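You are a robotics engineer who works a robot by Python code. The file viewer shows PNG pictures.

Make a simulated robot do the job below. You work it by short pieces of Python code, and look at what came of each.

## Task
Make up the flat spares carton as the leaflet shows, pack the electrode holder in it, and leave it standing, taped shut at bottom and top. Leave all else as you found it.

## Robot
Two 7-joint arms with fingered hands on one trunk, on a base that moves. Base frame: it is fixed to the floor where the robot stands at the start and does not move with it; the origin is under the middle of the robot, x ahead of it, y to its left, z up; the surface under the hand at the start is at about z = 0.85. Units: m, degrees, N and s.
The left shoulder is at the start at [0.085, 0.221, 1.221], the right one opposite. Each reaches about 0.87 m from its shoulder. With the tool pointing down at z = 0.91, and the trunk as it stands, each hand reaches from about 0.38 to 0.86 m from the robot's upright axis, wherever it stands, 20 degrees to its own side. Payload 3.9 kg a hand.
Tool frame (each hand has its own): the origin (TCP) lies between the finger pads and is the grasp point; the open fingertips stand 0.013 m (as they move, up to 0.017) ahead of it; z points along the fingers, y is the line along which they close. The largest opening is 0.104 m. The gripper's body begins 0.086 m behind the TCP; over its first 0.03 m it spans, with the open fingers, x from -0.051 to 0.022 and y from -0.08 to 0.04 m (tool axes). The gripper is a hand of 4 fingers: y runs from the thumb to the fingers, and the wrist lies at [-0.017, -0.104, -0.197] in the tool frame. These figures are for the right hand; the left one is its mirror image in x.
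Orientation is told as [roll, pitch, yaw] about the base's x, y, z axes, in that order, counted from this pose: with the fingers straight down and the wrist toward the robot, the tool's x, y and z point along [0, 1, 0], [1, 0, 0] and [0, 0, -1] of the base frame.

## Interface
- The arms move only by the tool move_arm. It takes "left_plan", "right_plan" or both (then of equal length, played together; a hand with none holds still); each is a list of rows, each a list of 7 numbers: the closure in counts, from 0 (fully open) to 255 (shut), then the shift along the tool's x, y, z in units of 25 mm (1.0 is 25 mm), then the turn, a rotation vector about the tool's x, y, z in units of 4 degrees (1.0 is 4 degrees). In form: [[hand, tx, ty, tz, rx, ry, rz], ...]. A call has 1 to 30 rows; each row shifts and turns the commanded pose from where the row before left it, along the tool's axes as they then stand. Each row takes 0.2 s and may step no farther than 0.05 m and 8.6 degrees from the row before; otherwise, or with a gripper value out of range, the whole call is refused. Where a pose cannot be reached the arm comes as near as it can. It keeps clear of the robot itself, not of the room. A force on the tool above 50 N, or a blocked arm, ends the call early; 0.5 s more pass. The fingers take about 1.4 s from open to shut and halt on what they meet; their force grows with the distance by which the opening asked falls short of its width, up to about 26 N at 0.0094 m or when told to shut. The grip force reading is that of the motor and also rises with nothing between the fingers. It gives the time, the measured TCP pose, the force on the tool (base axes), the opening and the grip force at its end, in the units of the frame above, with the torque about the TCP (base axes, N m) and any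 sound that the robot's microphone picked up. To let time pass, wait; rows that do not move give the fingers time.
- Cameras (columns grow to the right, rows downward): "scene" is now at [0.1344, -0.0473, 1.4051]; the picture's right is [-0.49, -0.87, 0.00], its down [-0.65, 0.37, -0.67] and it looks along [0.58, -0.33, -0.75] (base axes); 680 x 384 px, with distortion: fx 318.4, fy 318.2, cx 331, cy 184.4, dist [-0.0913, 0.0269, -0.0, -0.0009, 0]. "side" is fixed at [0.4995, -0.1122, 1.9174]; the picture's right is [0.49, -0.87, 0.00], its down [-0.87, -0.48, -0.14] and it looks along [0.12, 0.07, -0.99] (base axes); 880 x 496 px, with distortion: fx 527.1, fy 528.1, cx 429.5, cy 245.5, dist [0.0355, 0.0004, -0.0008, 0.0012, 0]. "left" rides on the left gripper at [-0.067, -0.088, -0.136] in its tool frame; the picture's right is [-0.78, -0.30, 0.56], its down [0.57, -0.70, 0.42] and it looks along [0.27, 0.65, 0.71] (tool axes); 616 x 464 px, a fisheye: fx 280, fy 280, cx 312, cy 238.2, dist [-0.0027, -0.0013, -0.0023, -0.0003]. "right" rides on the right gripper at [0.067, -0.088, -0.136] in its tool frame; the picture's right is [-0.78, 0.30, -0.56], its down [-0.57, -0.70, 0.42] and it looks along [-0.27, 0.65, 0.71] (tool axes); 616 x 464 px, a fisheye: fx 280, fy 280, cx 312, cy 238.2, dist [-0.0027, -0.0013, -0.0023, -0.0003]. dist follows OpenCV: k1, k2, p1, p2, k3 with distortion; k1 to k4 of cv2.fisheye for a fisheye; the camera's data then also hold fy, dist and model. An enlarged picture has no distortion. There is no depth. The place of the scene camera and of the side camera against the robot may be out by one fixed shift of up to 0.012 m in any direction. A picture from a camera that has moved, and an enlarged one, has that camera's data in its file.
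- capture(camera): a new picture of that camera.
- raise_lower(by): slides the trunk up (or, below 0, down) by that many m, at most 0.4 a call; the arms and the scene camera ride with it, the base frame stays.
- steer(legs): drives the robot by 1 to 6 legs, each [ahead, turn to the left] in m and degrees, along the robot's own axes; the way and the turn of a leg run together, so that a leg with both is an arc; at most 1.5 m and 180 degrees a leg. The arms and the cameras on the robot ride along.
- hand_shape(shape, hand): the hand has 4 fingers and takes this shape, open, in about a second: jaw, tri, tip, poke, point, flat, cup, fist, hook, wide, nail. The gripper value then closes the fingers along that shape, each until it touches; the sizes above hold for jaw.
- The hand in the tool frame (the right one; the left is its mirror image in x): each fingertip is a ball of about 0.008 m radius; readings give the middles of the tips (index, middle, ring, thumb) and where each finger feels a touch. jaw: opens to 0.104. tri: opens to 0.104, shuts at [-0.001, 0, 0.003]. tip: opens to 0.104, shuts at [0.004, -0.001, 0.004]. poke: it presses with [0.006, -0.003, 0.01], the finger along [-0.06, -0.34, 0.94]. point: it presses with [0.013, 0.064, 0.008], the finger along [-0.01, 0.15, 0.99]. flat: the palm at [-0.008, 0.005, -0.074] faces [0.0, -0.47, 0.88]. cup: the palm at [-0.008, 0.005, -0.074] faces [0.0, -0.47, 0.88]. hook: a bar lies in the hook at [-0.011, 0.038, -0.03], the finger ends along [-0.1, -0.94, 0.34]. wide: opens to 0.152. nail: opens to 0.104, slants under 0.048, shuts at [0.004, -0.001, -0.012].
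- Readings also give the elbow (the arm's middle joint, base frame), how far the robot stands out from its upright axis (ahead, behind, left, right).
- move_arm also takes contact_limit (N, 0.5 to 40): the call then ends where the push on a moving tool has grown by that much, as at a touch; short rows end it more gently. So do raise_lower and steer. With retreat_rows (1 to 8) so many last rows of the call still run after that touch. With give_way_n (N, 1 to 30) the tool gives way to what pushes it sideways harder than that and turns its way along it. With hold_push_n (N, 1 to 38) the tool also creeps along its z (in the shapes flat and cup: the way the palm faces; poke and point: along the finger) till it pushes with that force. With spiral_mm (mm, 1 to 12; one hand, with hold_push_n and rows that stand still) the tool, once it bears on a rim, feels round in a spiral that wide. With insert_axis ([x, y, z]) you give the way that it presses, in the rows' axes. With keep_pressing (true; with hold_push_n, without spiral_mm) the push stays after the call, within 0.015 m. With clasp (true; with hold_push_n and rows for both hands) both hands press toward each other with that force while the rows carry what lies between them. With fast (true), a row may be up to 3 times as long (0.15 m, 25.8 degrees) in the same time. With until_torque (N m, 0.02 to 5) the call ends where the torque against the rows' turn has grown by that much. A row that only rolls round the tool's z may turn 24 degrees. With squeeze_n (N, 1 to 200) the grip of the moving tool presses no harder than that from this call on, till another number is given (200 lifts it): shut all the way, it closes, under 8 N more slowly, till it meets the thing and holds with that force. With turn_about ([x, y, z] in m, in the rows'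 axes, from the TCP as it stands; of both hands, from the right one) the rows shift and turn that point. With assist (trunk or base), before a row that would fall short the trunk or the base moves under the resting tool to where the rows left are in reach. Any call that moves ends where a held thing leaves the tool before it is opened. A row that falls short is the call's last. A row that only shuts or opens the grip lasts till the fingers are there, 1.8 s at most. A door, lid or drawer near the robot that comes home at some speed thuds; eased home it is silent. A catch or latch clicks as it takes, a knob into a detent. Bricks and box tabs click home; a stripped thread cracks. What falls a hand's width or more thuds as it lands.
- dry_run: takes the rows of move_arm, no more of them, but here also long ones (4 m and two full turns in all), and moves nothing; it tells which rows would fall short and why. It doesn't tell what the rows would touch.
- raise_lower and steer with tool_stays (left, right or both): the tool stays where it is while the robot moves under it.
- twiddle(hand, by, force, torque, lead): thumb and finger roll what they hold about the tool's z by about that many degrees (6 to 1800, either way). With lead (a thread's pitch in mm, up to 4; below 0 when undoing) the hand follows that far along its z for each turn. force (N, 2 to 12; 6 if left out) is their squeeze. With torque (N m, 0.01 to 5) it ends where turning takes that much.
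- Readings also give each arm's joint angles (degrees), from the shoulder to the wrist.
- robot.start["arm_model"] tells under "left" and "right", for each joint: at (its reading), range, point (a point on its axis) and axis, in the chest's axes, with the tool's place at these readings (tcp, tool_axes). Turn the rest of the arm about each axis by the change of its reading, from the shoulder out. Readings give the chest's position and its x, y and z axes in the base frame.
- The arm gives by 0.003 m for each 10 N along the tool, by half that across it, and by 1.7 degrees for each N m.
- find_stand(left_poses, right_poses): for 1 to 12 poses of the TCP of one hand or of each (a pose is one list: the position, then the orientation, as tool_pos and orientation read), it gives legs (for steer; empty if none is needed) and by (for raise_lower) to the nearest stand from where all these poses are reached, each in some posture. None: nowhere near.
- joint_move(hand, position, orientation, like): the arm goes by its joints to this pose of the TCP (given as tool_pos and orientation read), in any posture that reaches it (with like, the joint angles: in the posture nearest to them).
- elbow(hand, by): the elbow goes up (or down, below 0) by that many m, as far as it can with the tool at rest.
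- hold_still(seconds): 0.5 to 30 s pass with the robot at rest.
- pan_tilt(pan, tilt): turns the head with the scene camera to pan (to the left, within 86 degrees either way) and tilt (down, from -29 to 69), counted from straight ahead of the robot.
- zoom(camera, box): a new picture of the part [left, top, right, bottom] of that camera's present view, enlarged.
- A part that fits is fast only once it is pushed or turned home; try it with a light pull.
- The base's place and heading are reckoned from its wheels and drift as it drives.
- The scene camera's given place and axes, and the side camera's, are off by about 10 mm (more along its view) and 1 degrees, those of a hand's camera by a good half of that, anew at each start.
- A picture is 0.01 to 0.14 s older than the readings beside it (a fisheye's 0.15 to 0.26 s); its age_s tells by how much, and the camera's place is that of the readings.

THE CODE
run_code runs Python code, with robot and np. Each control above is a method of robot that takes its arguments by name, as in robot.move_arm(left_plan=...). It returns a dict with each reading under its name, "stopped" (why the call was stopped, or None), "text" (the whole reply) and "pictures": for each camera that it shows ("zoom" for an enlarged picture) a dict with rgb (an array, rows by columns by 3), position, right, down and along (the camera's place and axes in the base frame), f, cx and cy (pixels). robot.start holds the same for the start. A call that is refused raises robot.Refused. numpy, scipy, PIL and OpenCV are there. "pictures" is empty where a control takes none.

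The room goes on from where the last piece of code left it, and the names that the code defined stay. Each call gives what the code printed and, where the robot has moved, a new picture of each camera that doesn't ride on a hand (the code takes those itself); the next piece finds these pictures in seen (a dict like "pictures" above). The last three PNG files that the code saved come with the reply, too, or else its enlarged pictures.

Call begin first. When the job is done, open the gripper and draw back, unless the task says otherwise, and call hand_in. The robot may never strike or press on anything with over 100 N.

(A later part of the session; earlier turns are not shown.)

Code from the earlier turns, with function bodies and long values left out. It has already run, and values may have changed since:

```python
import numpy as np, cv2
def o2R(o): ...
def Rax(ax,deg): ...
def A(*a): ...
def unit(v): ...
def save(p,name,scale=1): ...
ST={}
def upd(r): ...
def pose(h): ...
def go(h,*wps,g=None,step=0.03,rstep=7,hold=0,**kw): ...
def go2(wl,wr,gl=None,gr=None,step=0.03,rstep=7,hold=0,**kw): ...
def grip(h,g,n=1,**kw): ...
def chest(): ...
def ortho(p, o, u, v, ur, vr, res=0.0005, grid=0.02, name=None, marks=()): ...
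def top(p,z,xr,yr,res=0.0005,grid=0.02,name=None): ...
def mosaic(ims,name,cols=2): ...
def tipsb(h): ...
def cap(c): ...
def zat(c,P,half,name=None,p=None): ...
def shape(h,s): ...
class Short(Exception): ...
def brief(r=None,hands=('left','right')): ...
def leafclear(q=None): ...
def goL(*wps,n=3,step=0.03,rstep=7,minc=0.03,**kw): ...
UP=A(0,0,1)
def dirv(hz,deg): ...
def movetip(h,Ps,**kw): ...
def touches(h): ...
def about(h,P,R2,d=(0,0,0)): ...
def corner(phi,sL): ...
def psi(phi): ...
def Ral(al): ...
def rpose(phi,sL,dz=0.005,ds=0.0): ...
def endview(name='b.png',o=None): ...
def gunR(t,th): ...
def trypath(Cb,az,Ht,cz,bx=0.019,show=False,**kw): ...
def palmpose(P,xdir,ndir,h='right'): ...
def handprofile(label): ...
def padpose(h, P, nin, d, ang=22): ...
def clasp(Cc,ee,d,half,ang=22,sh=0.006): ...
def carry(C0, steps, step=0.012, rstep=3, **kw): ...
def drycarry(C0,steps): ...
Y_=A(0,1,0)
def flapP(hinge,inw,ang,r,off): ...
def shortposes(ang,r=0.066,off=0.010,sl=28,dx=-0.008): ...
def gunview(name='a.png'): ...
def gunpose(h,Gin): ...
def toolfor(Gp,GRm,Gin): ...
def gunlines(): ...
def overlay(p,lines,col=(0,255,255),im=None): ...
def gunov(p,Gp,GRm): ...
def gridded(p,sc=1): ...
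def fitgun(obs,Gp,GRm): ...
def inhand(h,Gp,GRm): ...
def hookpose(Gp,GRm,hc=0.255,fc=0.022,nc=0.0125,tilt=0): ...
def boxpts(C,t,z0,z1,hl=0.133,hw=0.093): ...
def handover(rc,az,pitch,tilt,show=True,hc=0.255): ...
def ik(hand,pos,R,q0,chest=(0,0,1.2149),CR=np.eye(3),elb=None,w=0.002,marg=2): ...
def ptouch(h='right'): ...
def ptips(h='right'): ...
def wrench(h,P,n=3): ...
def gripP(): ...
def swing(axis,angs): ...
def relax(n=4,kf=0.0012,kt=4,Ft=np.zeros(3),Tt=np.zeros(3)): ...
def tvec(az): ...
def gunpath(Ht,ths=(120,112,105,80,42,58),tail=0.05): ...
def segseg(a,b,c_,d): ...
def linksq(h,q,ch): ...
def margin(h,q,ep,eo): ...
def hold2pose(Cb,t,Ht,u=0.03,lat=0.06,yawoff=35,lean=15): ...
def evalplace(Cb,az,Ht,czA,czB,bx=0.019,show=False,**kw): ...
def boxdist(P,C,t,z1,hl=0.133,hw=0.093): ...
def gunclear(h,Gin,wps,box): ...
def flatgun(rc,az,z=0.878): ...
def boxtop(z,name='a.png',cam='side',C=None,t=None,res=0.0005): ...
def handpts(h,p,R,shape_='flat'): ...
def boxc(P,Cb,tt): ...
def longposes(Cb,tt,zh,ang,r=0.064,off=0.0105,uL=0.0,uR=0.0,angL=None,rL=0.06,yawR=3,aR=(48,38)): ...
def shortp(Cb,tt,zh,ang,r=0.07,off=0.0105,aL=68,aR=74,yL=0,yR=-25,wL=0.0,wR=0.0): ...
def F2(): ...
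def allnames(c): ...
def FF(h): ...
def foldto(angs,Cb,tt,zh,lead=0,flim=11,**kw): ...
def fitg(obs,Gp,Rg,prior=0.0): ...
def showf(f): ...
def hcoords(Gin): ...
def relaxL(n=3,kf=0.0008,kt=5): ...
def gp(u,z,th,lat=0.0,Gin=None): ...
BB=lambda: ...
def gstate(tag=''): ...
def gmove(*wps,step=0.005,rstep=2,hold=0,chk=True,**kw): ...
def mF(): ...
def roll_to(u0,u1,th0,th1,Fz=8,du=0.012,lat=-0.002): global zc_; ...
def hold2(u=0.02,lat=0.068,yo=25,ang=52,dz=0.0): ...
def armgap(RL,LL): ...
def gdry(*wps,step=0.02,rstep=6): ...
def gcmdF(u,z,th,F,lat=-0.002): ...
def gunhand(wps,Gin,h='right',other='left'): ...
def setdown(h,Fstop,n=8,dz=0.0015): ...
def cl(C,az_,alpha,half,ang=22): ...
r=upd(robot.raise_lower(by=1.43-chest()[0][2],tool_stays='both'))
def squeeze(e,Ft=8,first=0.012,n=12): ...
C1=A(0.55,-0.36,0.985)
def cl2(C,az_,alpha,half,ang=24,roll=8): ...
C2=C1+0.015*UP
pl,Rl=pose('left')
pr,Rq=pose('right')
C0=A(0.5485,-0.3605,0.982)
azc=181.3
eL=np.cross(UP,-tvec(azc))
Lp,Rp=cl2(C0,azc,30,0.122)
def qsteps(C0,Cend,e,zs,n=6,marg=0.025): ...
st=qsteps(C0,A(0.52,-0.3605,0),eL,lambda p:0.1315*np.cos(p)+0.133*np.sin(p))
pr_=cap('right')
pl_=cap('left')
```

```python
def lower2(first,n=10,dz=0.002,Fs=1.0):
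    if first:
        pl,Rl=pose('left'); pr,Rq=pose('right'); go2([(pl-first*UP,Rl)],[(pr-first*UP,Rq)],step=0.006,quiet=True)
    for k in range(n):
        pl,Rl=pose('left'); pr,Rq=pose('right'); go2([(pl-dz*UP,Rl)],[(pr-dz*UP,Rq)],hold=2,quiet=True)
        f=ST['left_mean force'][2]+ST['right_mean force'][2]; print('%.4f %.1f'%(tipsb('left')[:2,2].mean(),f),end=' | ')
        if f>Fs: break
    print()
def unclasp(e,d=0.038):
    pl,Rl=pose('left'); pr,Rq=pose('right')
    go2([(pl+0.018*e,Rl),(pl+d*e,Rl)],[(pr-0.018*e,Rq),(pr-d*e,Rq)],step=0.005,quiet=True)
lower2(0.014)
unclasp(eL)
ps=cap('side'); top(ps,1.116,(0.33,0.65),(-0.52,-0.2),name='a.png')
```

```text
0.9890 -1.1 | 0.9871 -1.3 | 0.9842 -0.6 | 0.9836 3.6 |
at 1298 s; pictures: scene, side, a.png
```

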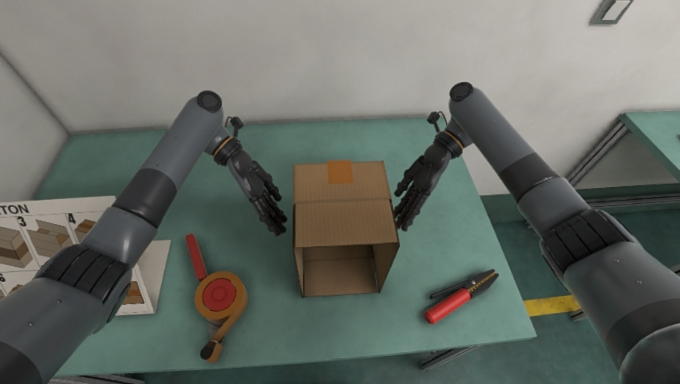

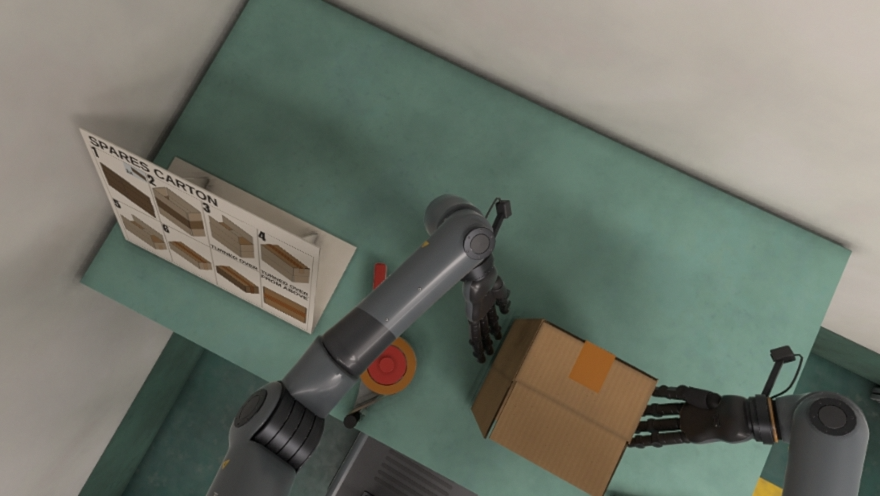

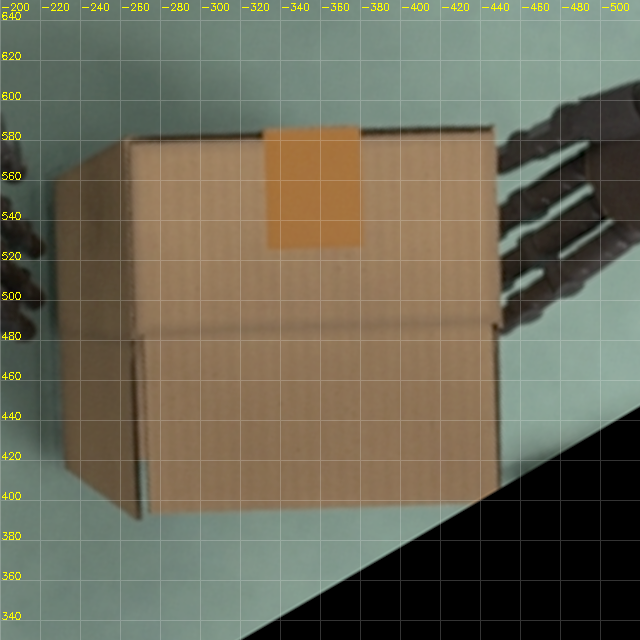

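```python
C0=A(0.524,-0.358,0.9835); azc=181.6; eL=np.cross(UP,-tvec(azc))
W_=[cl2(C0,azc,a_,0.125) for a_ in (90,60,30)]
try: go2([w[0] for w in W_],[w[1] for w in W_],step=0.02,rstep=5,quiet=True)
except Short as e: print('short',e)
print((tipsb('left')-C0).round(3).tolist(),(tipsb('right')-C0).round(3).tolist(),leafclear())
print(np.round(ST['left_joint angles']),np.round(ST['right_joint angles']))
squeeze(eL,Ft=9,first=0.018)
st=qsteps(C0,A(0.505,-0.358,0),eL,lambda p:0.133*np.cos(p)+0.061*np.sin(p))
drycarry(C0,st)
```

```text
[[0.0, 0.127, 0.014], [-0.004, 0.127, -0.016], [-0.027, 0.133, -0.034], [-0.023, 0.143, 0.058]] [[0.007, -0.128, 0.017], [0.002, -0.127, -0.013], [-0.018, -0.136, -0.032], [-0.015, -0.143, 0.06]] [np.float64(0.401), np.float64(0.141), np.float64(0.146), np.float64(0.211)]
[-21.  26. -23. 118.  62. -36.  55.] [-21.  34.  -9. 114.  87. -46.  40.]
squeeze steps 10 L [-0.54, 10.23, 0.42] R [-0.88, -9.2, 1.83]
[[-0.0174, 0.0945, -0.0195], [0.0095, 0.1061, -0.0137], None, None] [[0.018, 0.0956, -0.0213], [-0.0103, 0.1065, -0.0163], None, None]
ok 19
at 1311 s; pictures: scene, side
```

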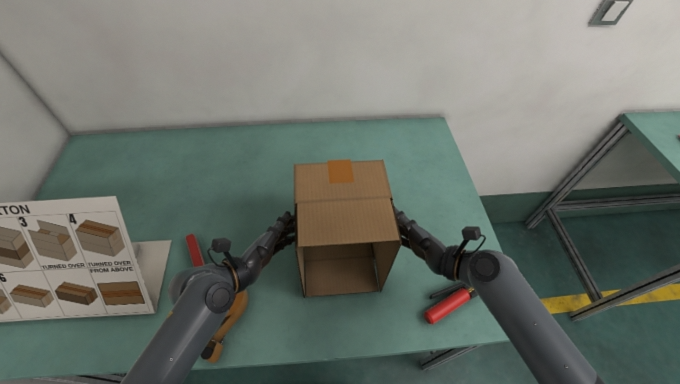

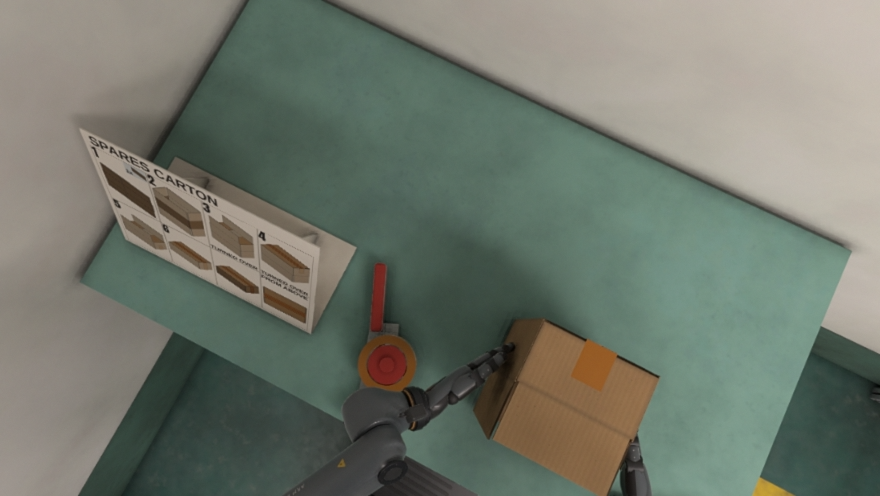

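```python
try:
    carry(C0,st,quiet=True)
    print(FF('left'),FF('right'),tipsb('left')[:2].round(3).tolist(),tipsb('right')[:2].round(3).tolist())
    pl_=cap('left'); save(pl_,'c.png')
    lower2(0.014)
    unclasp(eL)
except Short as e: print('short',e)
ps=cap('side'); top(ps,1.043,(0.33,0.68),(-0.52,-0.2),name='a.png')
```

```text
[ 0.4 12.9 -0.2] [  0.5 -13.3  -1.4] [[0.518, -0.259, 0.932], [0.488, -0.26, 0.936]] [[0.522, -0.455, 0.928], [0.494, -0.457, 0.933]]
0.9188 -1.4 | 0.9156 -0.6 | 0.9134 0.2 | 0.9149 4.5 |
at 1327 s; pictures: scene, side, c.png, a.png
```

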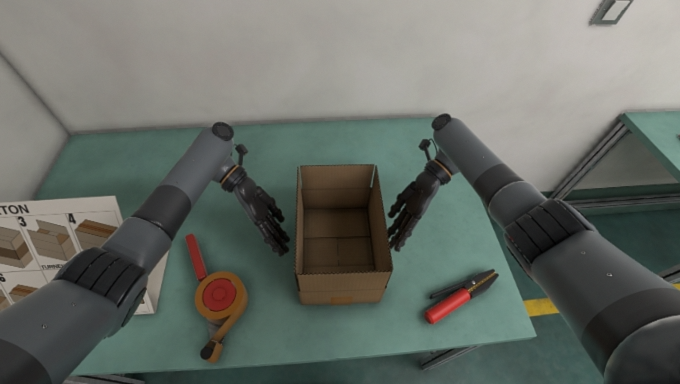

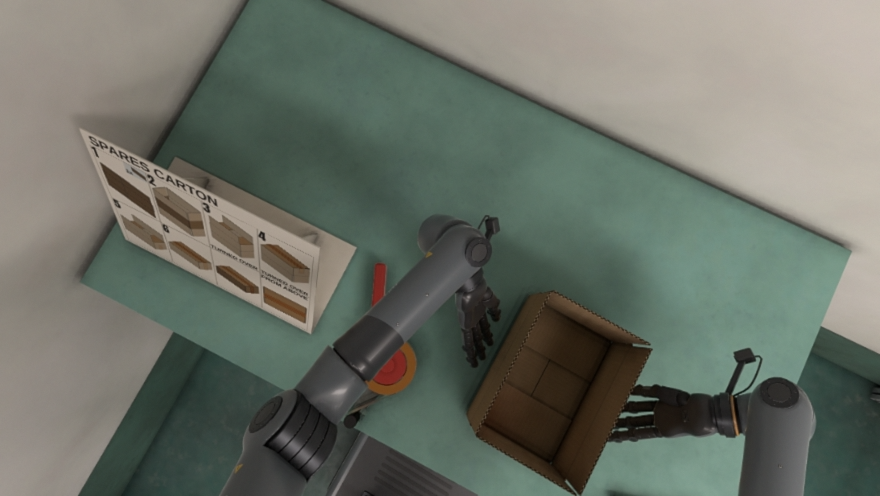

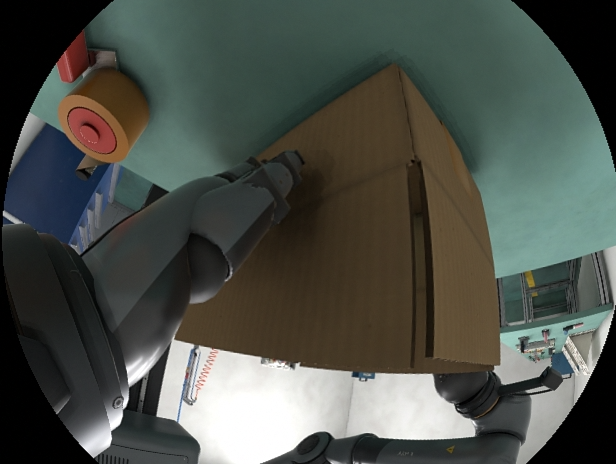

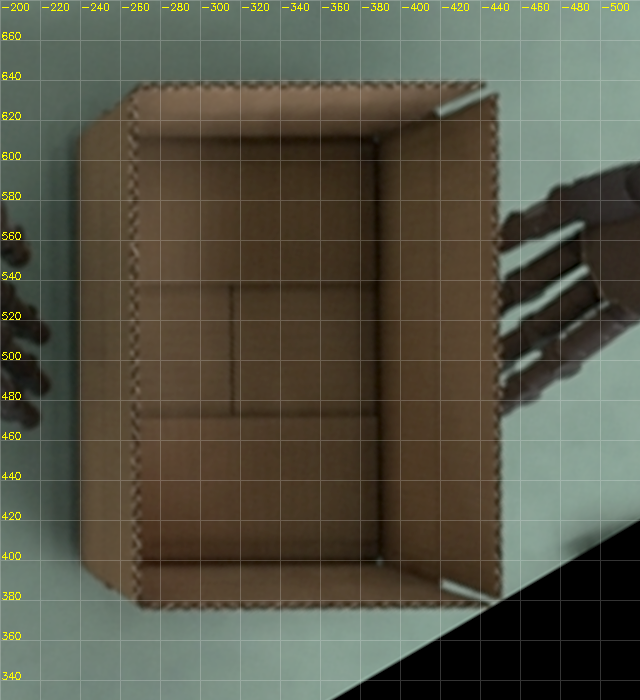

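```python
C0=A(0.507,-0.358,0.915); azc=180.4; eL=np.cross(UP,-tvec(azc))
Lp=cl2(C0,azc,75,0.125)[0]; Rp=cl2(C0,azc,100,0.125,ang=27)[1]
try: go2([Lp],[Rp],step=0.02,rstep=5,quiet=True)
except Short as e: print('short',e)
print((tipsb('left')-C0).round(3).tolist(),(tipsb('right')-C0).round(3).tolist(),leafclear())
squeeze(eL,Ft=8,first=0.018)
C1=A(0.528,-0.338,0.915)
st=[(C0+0.012*UP,np.eye(3)),(C1+0.012*UP,Rax(UP,-37))]
drycarry(C0,st)
Q=Rax(UP,-37); pl,Rl=pose('left')
q,ep,eo,pts=ik('left',C1+0.012*UP+Q@(pl-C0),Q@Rl,np.array(ST['left_joint angles']),*chest()); print(q.round(),pts[5],leafclear(q))
```

```text
[[0.014, 0.127, 0.008], [-0.01, 0.126, -0.011], [-0.039, 0.133, -0.009], [0.029, 0.143, 0.053]] [[0.016, -0.127, 0.003], [-0.014, -0.126, -0.001], [-0.039, -0.135, 0.011], [0.049, -0.144, 0.038]] [np.float64(0.3), np.float64(0.09), np.float64(0.095), np.float64(0.181)]
squeeze steps 8 L [-0.21, 7.51, 0.64] R [-0.24, -6.34, 1.19]
[[-0.017, 0.0948, -0.0192], [0.01, 0.105, -0.0143], None, None] [[0.0166, 0.0951, -0.0196], [-0.0104, 0.1067, -0.0134], None, None]
ok 8
[ 49.  29. -53.  56. 106. -81.  59.] [ 0.6364 -0.1022  1.1387] [np.float64(0.183), np.float64(0.091), np.float64(0.159), np.float64(0.257)]
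at 1336 s; pictures: scene, side
```

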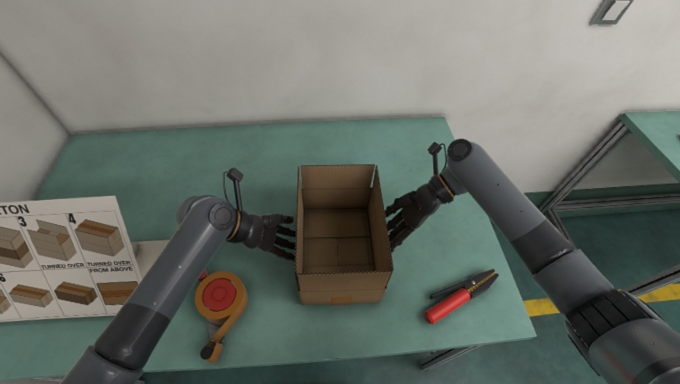

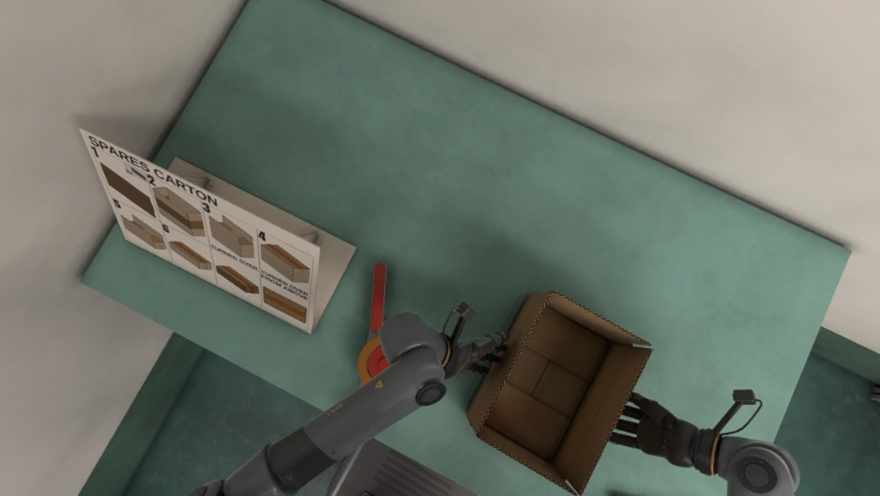

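```python
try:
    carry(C0,st,quiet=True)
    print(FF('left'),FF('right'),leafclear())
    lower2(0.005)
    eL=np.cross(UP,-tvec(azc-37)); unclasp(eL,0.032)
    print(leafclear())
    pl,Rl=pose('left'); goL((pl+0.16*UP,Rl),(A(0.58,-0.05,1.25),o2R([-20,0,-20])))
except Short as e: print('short',e)
Cb=A(0.528,-0.338,0); az=142; tt=tvec(az); ww=np.cross(UP,tt)
boxtop(1.043,'a.png',C=Cb,t=tt)
```

```text
[ 4.5  5.3 -0.4] [-3.1 -4.7 -1.2] [np.float64(0.191), np.float64(0.1), np.float64(0.163), np.float64(0.261)]
0.9188 -2.0 | 0.9178 -1.3 | 0.9165 -0.8 | 0.9151 0.6 | 0.9137 6.3 | 
[np.float64(0.196), np.float64(0.095), np.float64(0.153), np.float64(0.248)]
t=1355.2 stopped=None
 left p=[0.5812, -0.0502, 1.2498] o=[-19.9, 0.1, -19.8] F=[-0.7, -0.6, -0.2] T=[-0.01, 0.02, -0.01] gap=0.0961 gf=0.0 q=[19.6, 54.6, -2.2, 113.8, 74.7, -78.7, 17.9] elb=[0.1957, 0.1428, 1.2848]
clear [np.float64(0.278), np.float64(0.217), np.float64(0.187), np.float64(0.261)]
at 1355 s; pictures: scene, side, a.png
```

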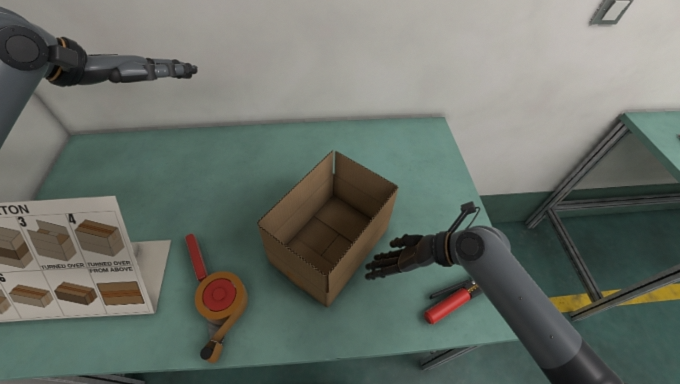

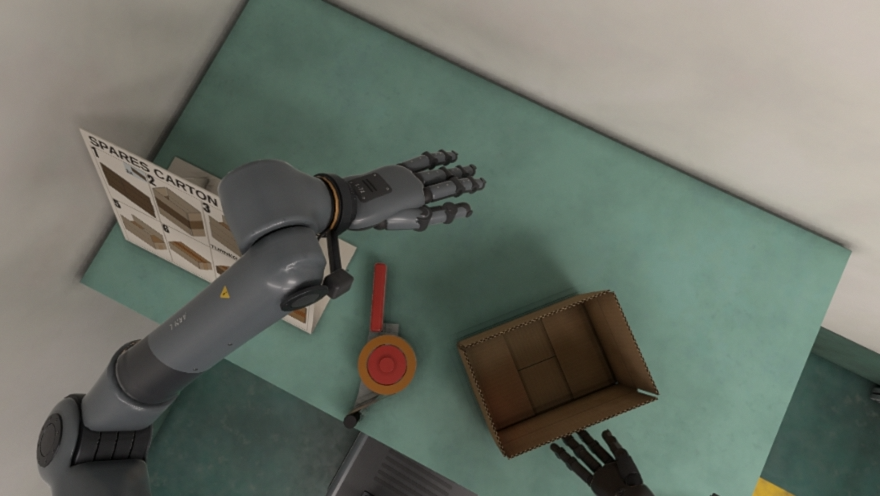

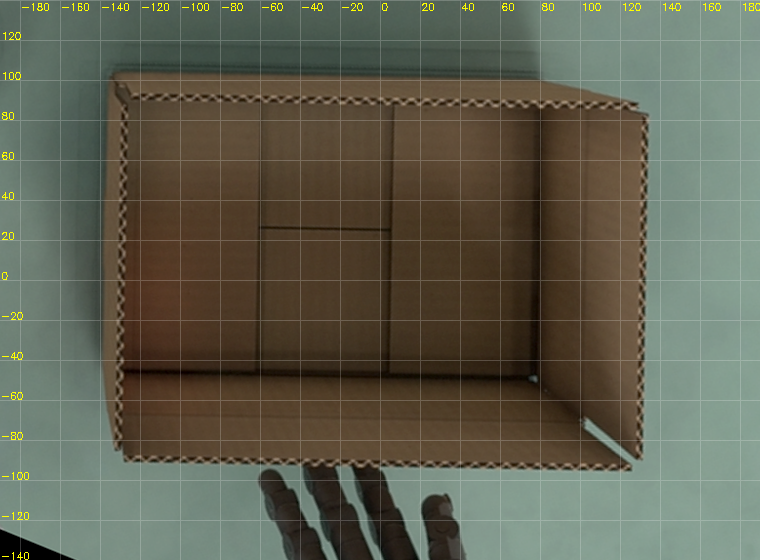

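```python
Cb=Cb-0.001*tt+0.001*ww; az=141.0; tt=tvec(az); ww=np.cross(UP,tt)
pr,Rq=pose('right')
try:
    go('right',(pr+0.05*ww+0.03*UP-0.03*tt,Rq),(A(0.50,-0.56,1.10),o2R([25,10,50])),(A(0.50,-0.60,1.10),o2R([0,0,25])))
except Short as e: print('short',e)
shape('right','jaw'); grip('right',90,1,quiet=True)
zc=zat('scene',A(0.39,-0.651,0.868),70)
xa=tvec(115)
ortho(zc,A(0.39,-0.651,0.868),xa,np.cross(UP,xa),(-0.16,0.16),(-0.08,0.08),res=0.0004,name='a.png')
zr=zat('right',A(0.39,-0.651,0.868),110)
ortho(zr,A(0.39,-0.651,0.868),xa,np.cross(UP,xa),(-0.16,0.16),(-0.08,0.08),res=0.0004,name='b.png')
```

```text
t=1362.6 stopped=None
 right p=[0.4998, -0.5993, 1.0993] o=[0.1, -0.3, 25.0] F=[0.3, 0.1, -0.2] T=[0.0, 0.01, -0.03] gap=0.0 gf=0.1 q=[-8.9, 53.3, -7.1, 127.5, 47.2, -62.3, 7.0] elb=[0.0762, -0.7647, 1.2531]
t=1365.7 stopped=None
 right p=[0.5009, -0.601, 1.0992] o=[0.2, -0.2, 25.2] F=[-0.4, 0.1, -1.2] T=[-0.05, -0.01, 0.03] gap=0.0705 gf=0.1 q=[-8.9, 53.3, -7.1, 127.5, 47.3, -62.4, 6.9] elb=[0.0762, -0.7647, 1.2531]
  | left_mean force: [-0.01, -0.07, 0.01]
  | right_mean force: [-0.03, 0.12, -0.12]
at 1366 s; pictures: scene, side, a.png, b.png
```

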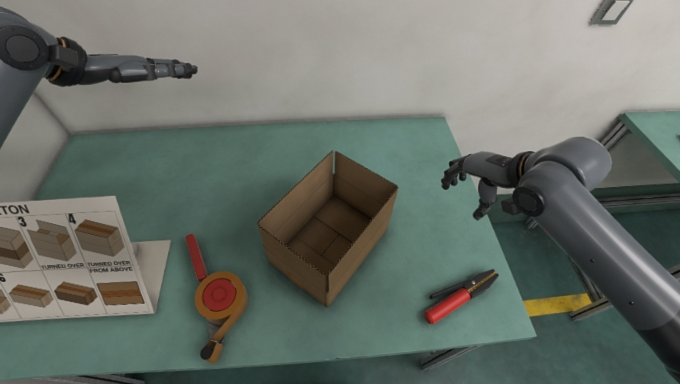

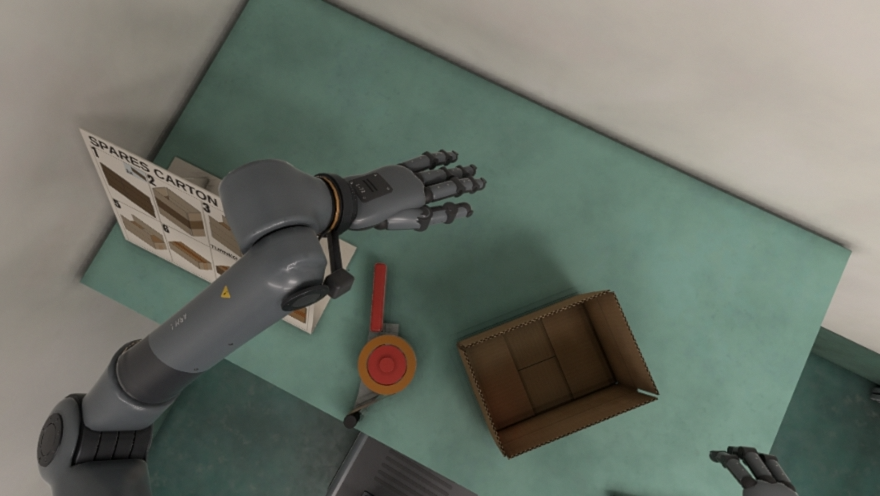

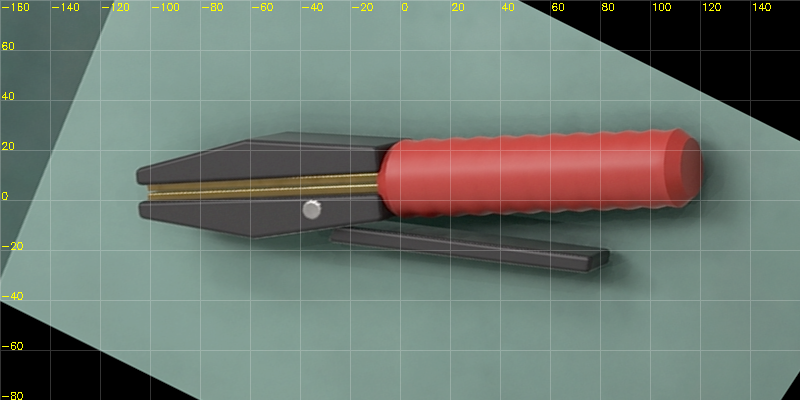

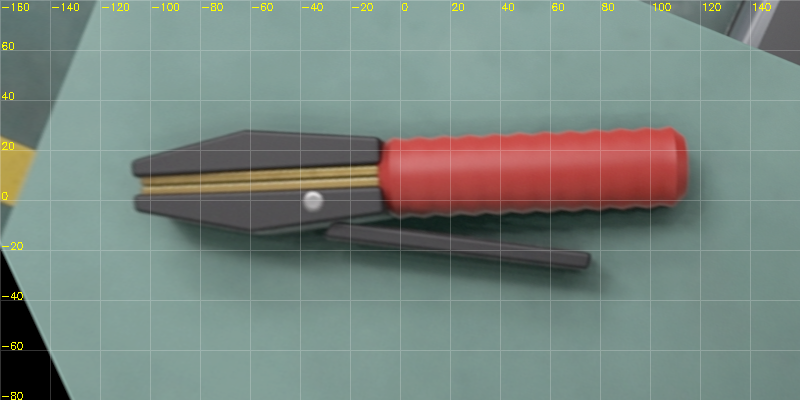

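```python
PH=A(0.39,-0.651,0.870)+0.004*tvec(205); RH_=o2R([0,8,27])
try:
    go('right',(PH+0.10*UP,RH_),(PH+0.035*UP,RH_),g=95,quiet=True)
    go('right',(PH,RH_),step=0.006,contact_limit=4)
    grip('right',255,3,squeeze_n=20,quiet=True); upd(robot.hold_still(seconds=1.0))
    brief(hands=('right',))
    pr,Rq=pose('right'); go('right',(pr+0.03*UP,Rq),step=0.008,quiet=True)
    upd(robot.hold_still(seconds=0.6)); brief(hands=('right',))
except Short as e: print('short',e)
pr_=cap('right'); save(pr_,'a.png'); save(zat('scene',pose('right')[0],80),'b.png')
```

```text
t=1370.0 stopped=None
 right p=[0.3864, -0.6534, 0.8696] o=[-0.2, 8.2, 27.0] F=[0.4, 0.4, 0.3] T=[0.05, -0.01, -0.02] gap=0.0632 gf=0.0 q=[-21.9, 45.5, -18.9, 106.0, 39.5, -40.4, -10.1] elb=[0.0113, -0.7348, 1.2313]
t=1372.0 stopped=None
 right p=[0.3867, -0.6532, 0.8698] o=[0.3, 8.0, 26.9] F=[0.2, 0.2, 1.2] T=[0.02, 0.0, 0.05] gap=0.0368 gf=19.8 q=[-21.9, 45.8, -18.9, 105.9, 40.5, -40.1, -10.5] elb=[0.0118, -0.7349, 1.2299]
  | left_mean force: [0.0, 0.1, -0.01]
  | right_mean force: [0.43, 0.2, 0.05]
  | right_touch: [[0.0102, 0.0238, 0.004], [-0.0091, 0.0211, 0.004], [-0.0294, 0.0167, 0.0009], [-0.0004, -0.0207, 0.0042]]
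t=1373.0 stopped=None
 right p=[0.3866, -0.6532, 0.8698] o=[0.3, 8.0, 26.9] F=[0.1, 0.0, -0.1] T=[-0.03, 0.02, 0.02] gap=0.0367 gf=20.3 q=[-21.9, 45.8, -18.8, 105.9, 40.5, -40.1, -10.5] elb=[0.0109, -0.733, 1.2305]
  | left_mean force: [-0.1, -0.12, -0.15]
  | right_mean force: [0.3, 0.3, 0.03]
  | right_touch: [[0.0096, 0.0241, 0.004], [-0.0099, 0.0209, 0.0038], [-0.0296, 0.017, 0.001], [-0.0002, -0.0208, 0.0045]]
t=1374.7 stopped=None
 right p=[0.3851, -0.6528, 0.898] o=[0.3, 8.0, 26.9] F=[0.5, 0.1, -3.8] T=[0.03, -0.01, -0.02] gap=0.0365 gf=20.4 q=[-24.0, 48.1, -16.5, 111.4, 40.9, -42.8, -8.4] elb=[0.0048, -0.7439, 1.2442]
  | left_mean force: [0.04, 0.41, 0.3]
  | right_mean force: [-0.11, -0.08, -3.38]
  | right_touch: [[0.01, 0.0239, 0.0043], [-0.01, 0.0209, 0.0053], [-0.0298, 0.0172, 0.0015], [-0.0003, -0.0212, 0.0035]]
at 1375 s; pictures: scene, side, a.png, b.png
```

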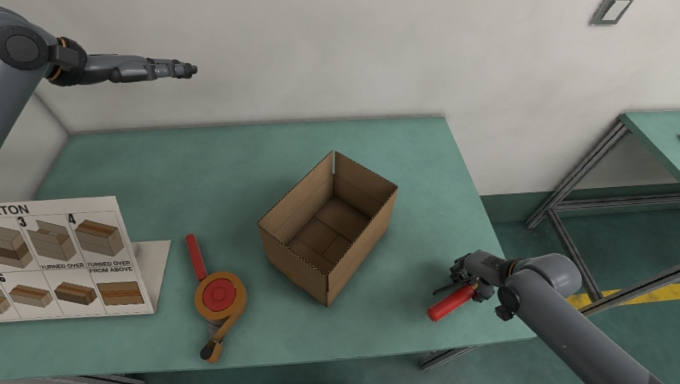

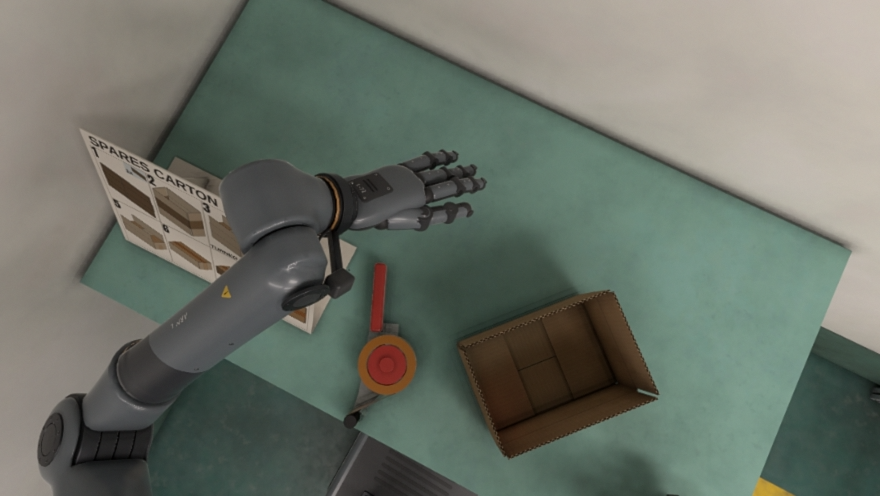

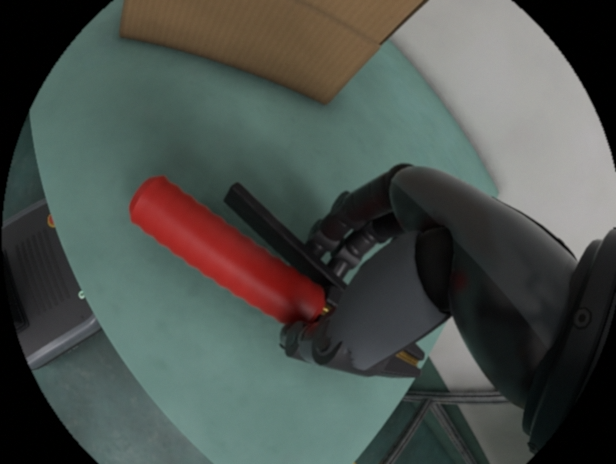

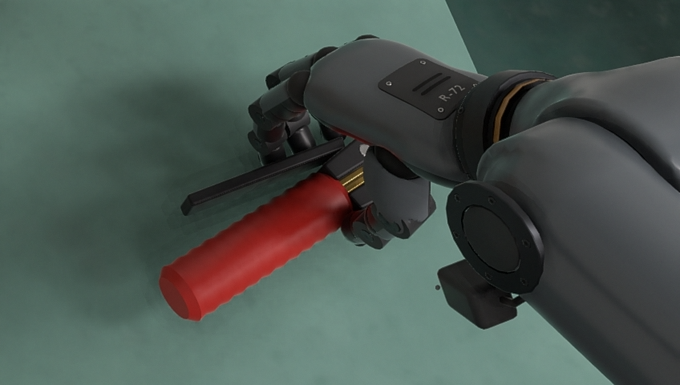

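```python
RB=o2R([0,20,51]); PB=Cb*A(1,1,0)-0.005*tt+0.005*ww
pr,Rq=pose('right')
try:
    go('right',(A(0.44,-0.64,1.02),o2R([0,8,32])),(A(0.50,-0.56,1.10),o2R([0,12,45])),(PB+1.10*UP,RB),(PB+1.075*UP,RB),step=0.025,rstep=5)
except Short as e: print('short',e)
boxtop(1.073,'a.png',C=Cb,t=tt); boxtop(1.073,'b.png',cam='scene',C=Cb,t=tt)
pr_=cap('right'); save(pr_,'c.png')
```

```text
t=1379.6 stopped=None
 right p=[0.5324, -0.3449, 1.0736] o=[-0.3, 20.0, 50.9] F=[0.8, -0.1, -3.8] T=[0.01, 0.01, -0.03] gap=0.0359 gf=20.0 q=[37.5, 30.3, -48.7, 104.2, 45.6, -84.9, 10.8] elb=[0.292, -0.6376, 1.2422]
  | right_touch: [[0.0098, 0.0243, 0.0038], [-0.0097, 0.0209, 0.0052], [-0.0295, 0.0183, 0.0007], [0.0011, -0.0211, 0.003]]
at 1380 s; pictures: scene, side, a.png, b.png, c.png
```

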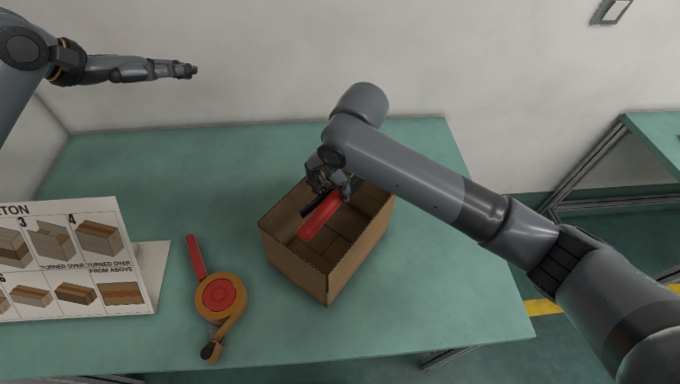

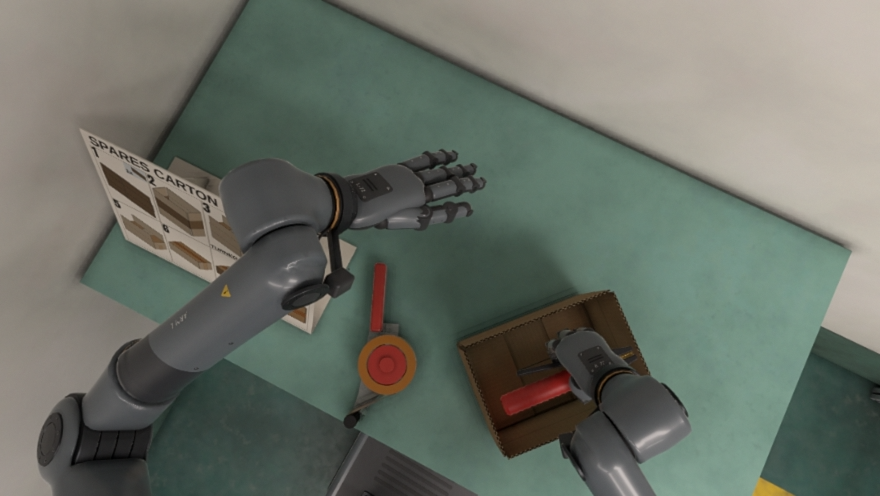

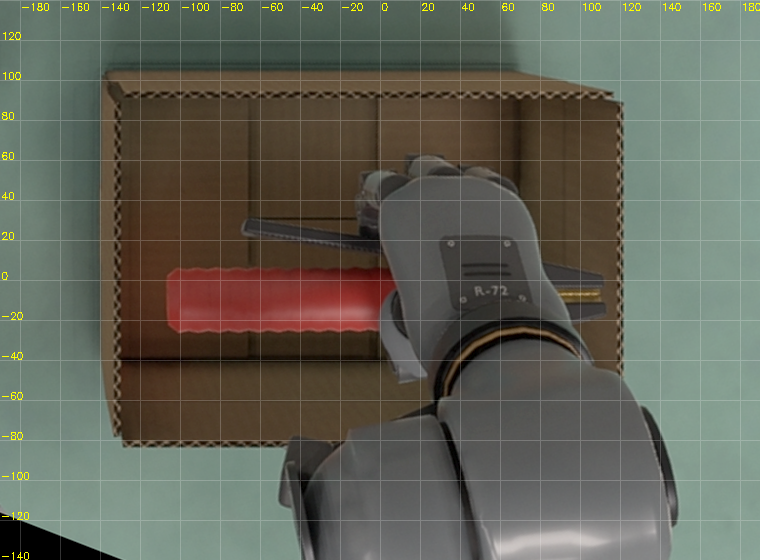

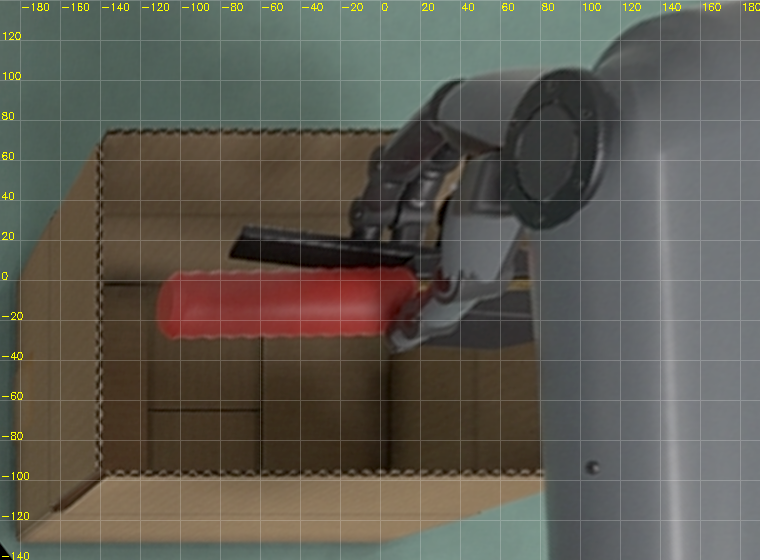

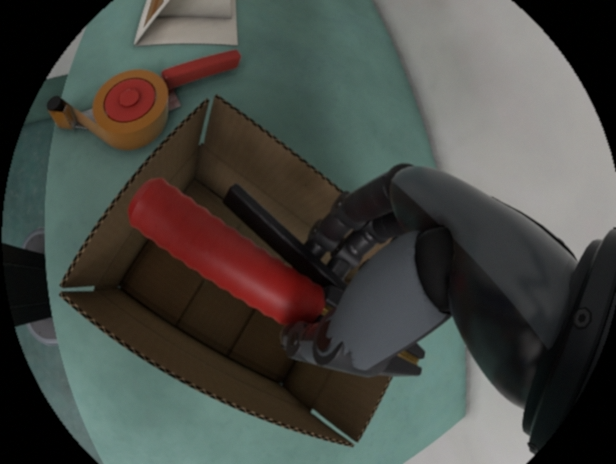

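```python
PB=PB+0.003*tt
upd(robot.elbow(hand='right',by=0.06))
try:
    go('right',(PB+1.03*UP,RB),step=0.012,contact_limit=3,quiet=True); print(ST['stopped'])
    if not ST['stopped']:
        go('right',(PB+0.93*UP,RB),step=0.012,contact_limit=3)
except Short as e: print('short',e)
pr_=cap('right'); save(pr_,'c.png'); save(zat('scene',Cb+1.0*UP,120),'b.png',2)
```

```text
None
t=1387.3 stopped=None
 right p=[0.5273, -0.3466, 0.9323] o=[-0.2, 20.0, 50.9] F=[1.0, 0.1, -2.5] T=[0.02, -0.05, 0.04] gap=0.0359 gf=20.0 q=[41.5, 31.8, -70.3, 88.2, 46.3, -59.2, 14.8] elb=[0.3001, -0.6367, 1.2504]
  | right_touch: [[0.01, 0.0243, 0.0041], [-0.0102, 0.0212, 0.0046], [-0.0296, 0.0178, 0.0009], [-0.0001, -0.0211, 0.0041]]
at 1387 s; pictures: scene, side, c.png, b.png
```

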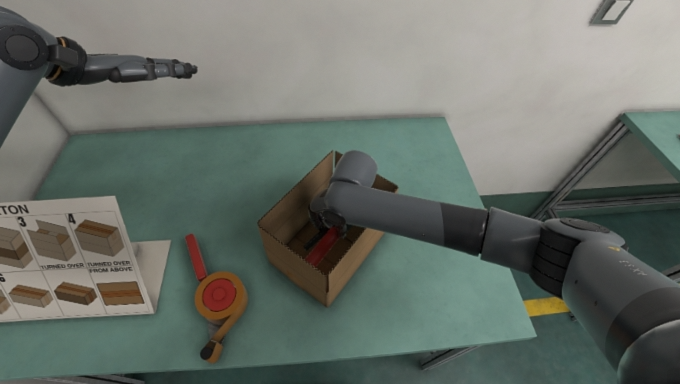

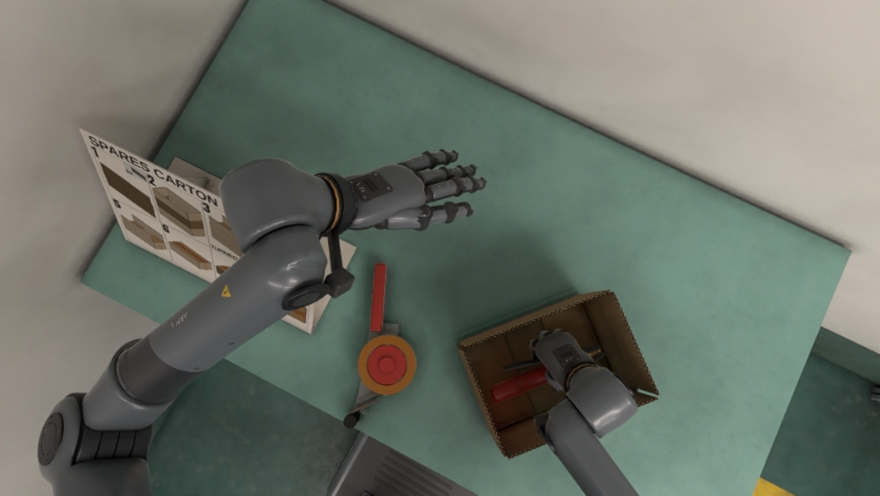

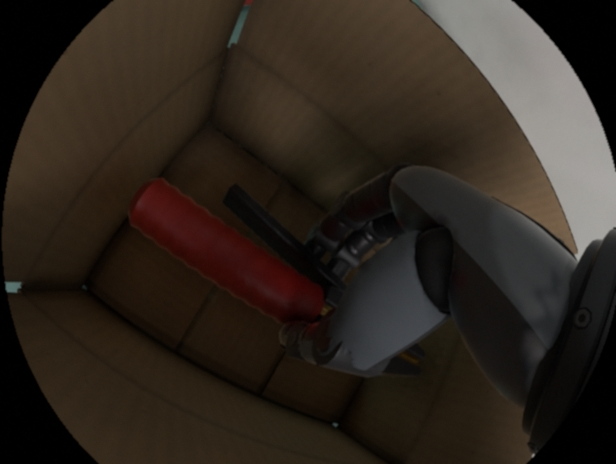

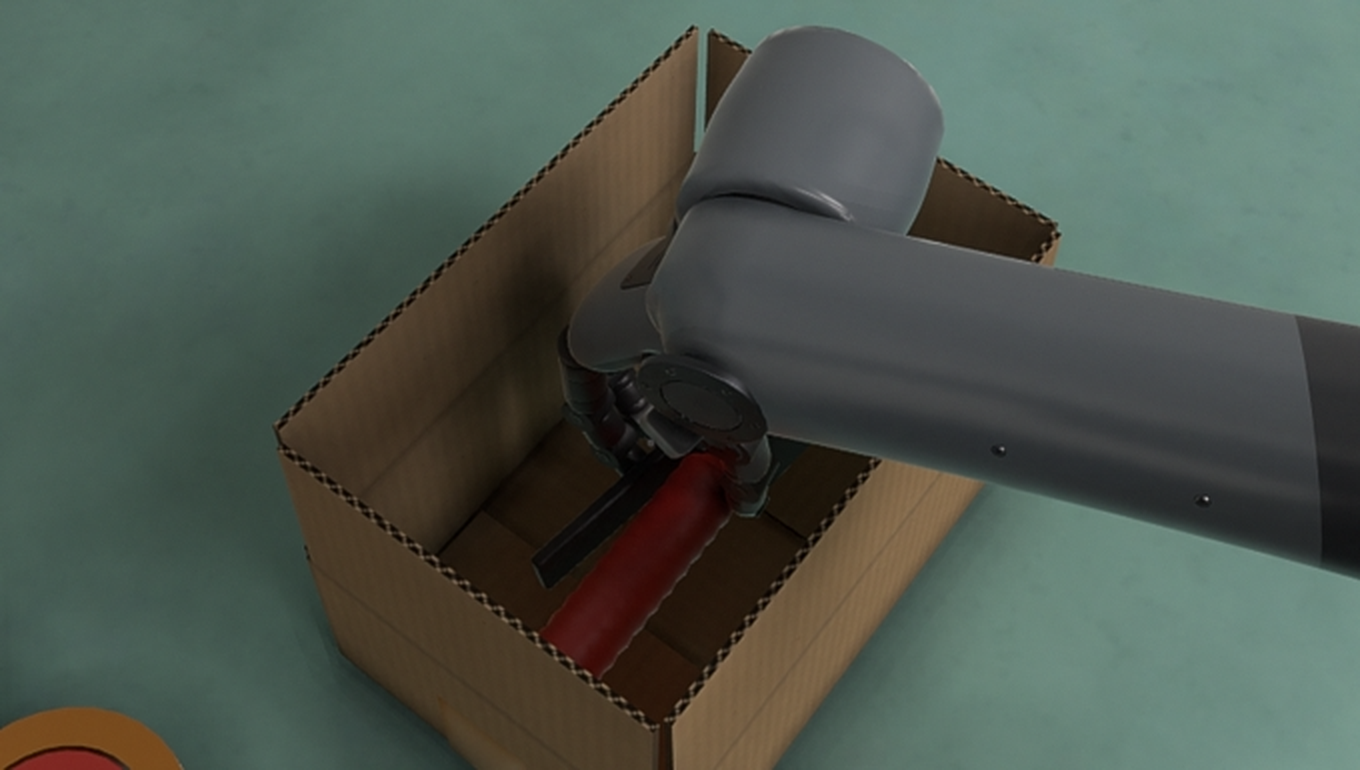

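```python
import inspect
print(pose('right')); print(pose('left')); print(chest())
print(Cb,az,tt,ww)
p=cap('side'); save(p['rgb'],'s1.png') if False else None
boxtop(0.9,'bt.png')
```

```text
(array([ 0.5273, -0.3466,  0.9323]), array([[-0.7768,  0.5926, -0.213 ],
       [ 0.6297,  0.7292, -0.2676],
       [-0.0033, -0.342 , -0.9397]]))
(array([ 0.5819, -0.0492,  1.2494]), array([[ 0.3174,  0.9409, -0.1184],
       [ 0.8851, -0.3387, -0.3191],
       [-0.3404, -0.0035, -0.9403]]))
(array([ 0.0187, -0.3123,  1.4304]), array([[ 1.    , -0.0042,  0.0005],
       [ 0.0042,  1.    ,  0.0001],
       [-0.0005, -0.0001,  1.    ]]))
[ 0.5282 -0.3394  0.    ] 141.0 [-0.7771  0.6293  0.    ] [-0.6293 -0.7771  0.    ]
at 1387 s; pictures: bt.png
```

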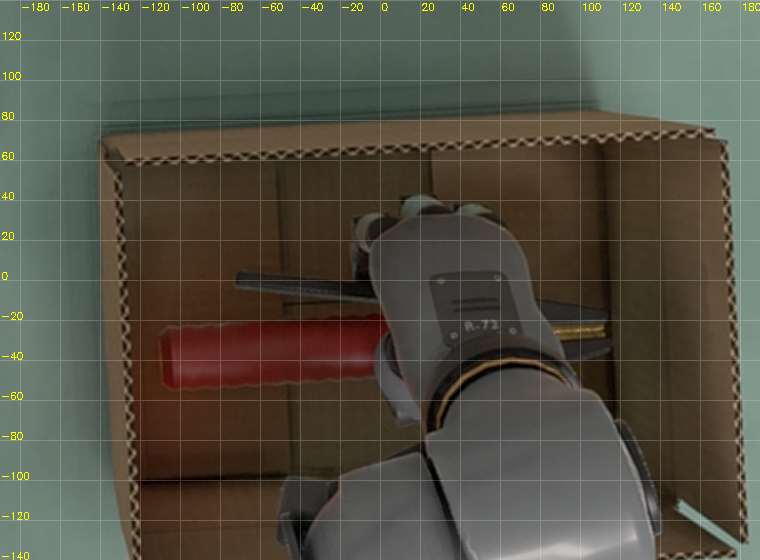

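```python
showf(setdown)
p,R=pose('right')
r=go('right',(p+A([0,0,-0.03]),R),g=255,step=0.01,contact_limit=3)
print(r['stopped'], pose('right')[0]); print(FF('right'))
```

```text
setdown (h, Fstop, n=8, dz=0.0015) 
| range n call1 get_iter for_iter125 =>k 
| rel h, dz unary_negative UP * True ('quiet',) call3 upd robot .hold_still 0.5 ('seconds',) call1 call1 ST h '_mean force' + [] =>F print pose h call1 0 [] 2 [] .round 4 call1 F ST h '_torque' + [] call3 
| F 2 [] Fstop bool(>) pop_jump_if_true2 jump_backward125 return_const0 
| end_for return_const0
Traceback (most recent call last):
  File "code207", line 3, in <module>
    r=go('right',(p+A([0,0,-0.03]),R),g=255,step=0.01,contact_limit=3)
  File "code34", line 18, in play
    plans[h+'_plan']=torows(*pose(h),P,g)
                     ~~~~~~^^^^^^^^^^^^^^
ValueError: matmul: Input operand 1 has a mismatch in its core dimension 0, with gufunc signature (n?,k),(k,m?)->(n?,m?) (size 1 is different from 3)
at 1387 s; pictures: none, as the robot has not moved
```

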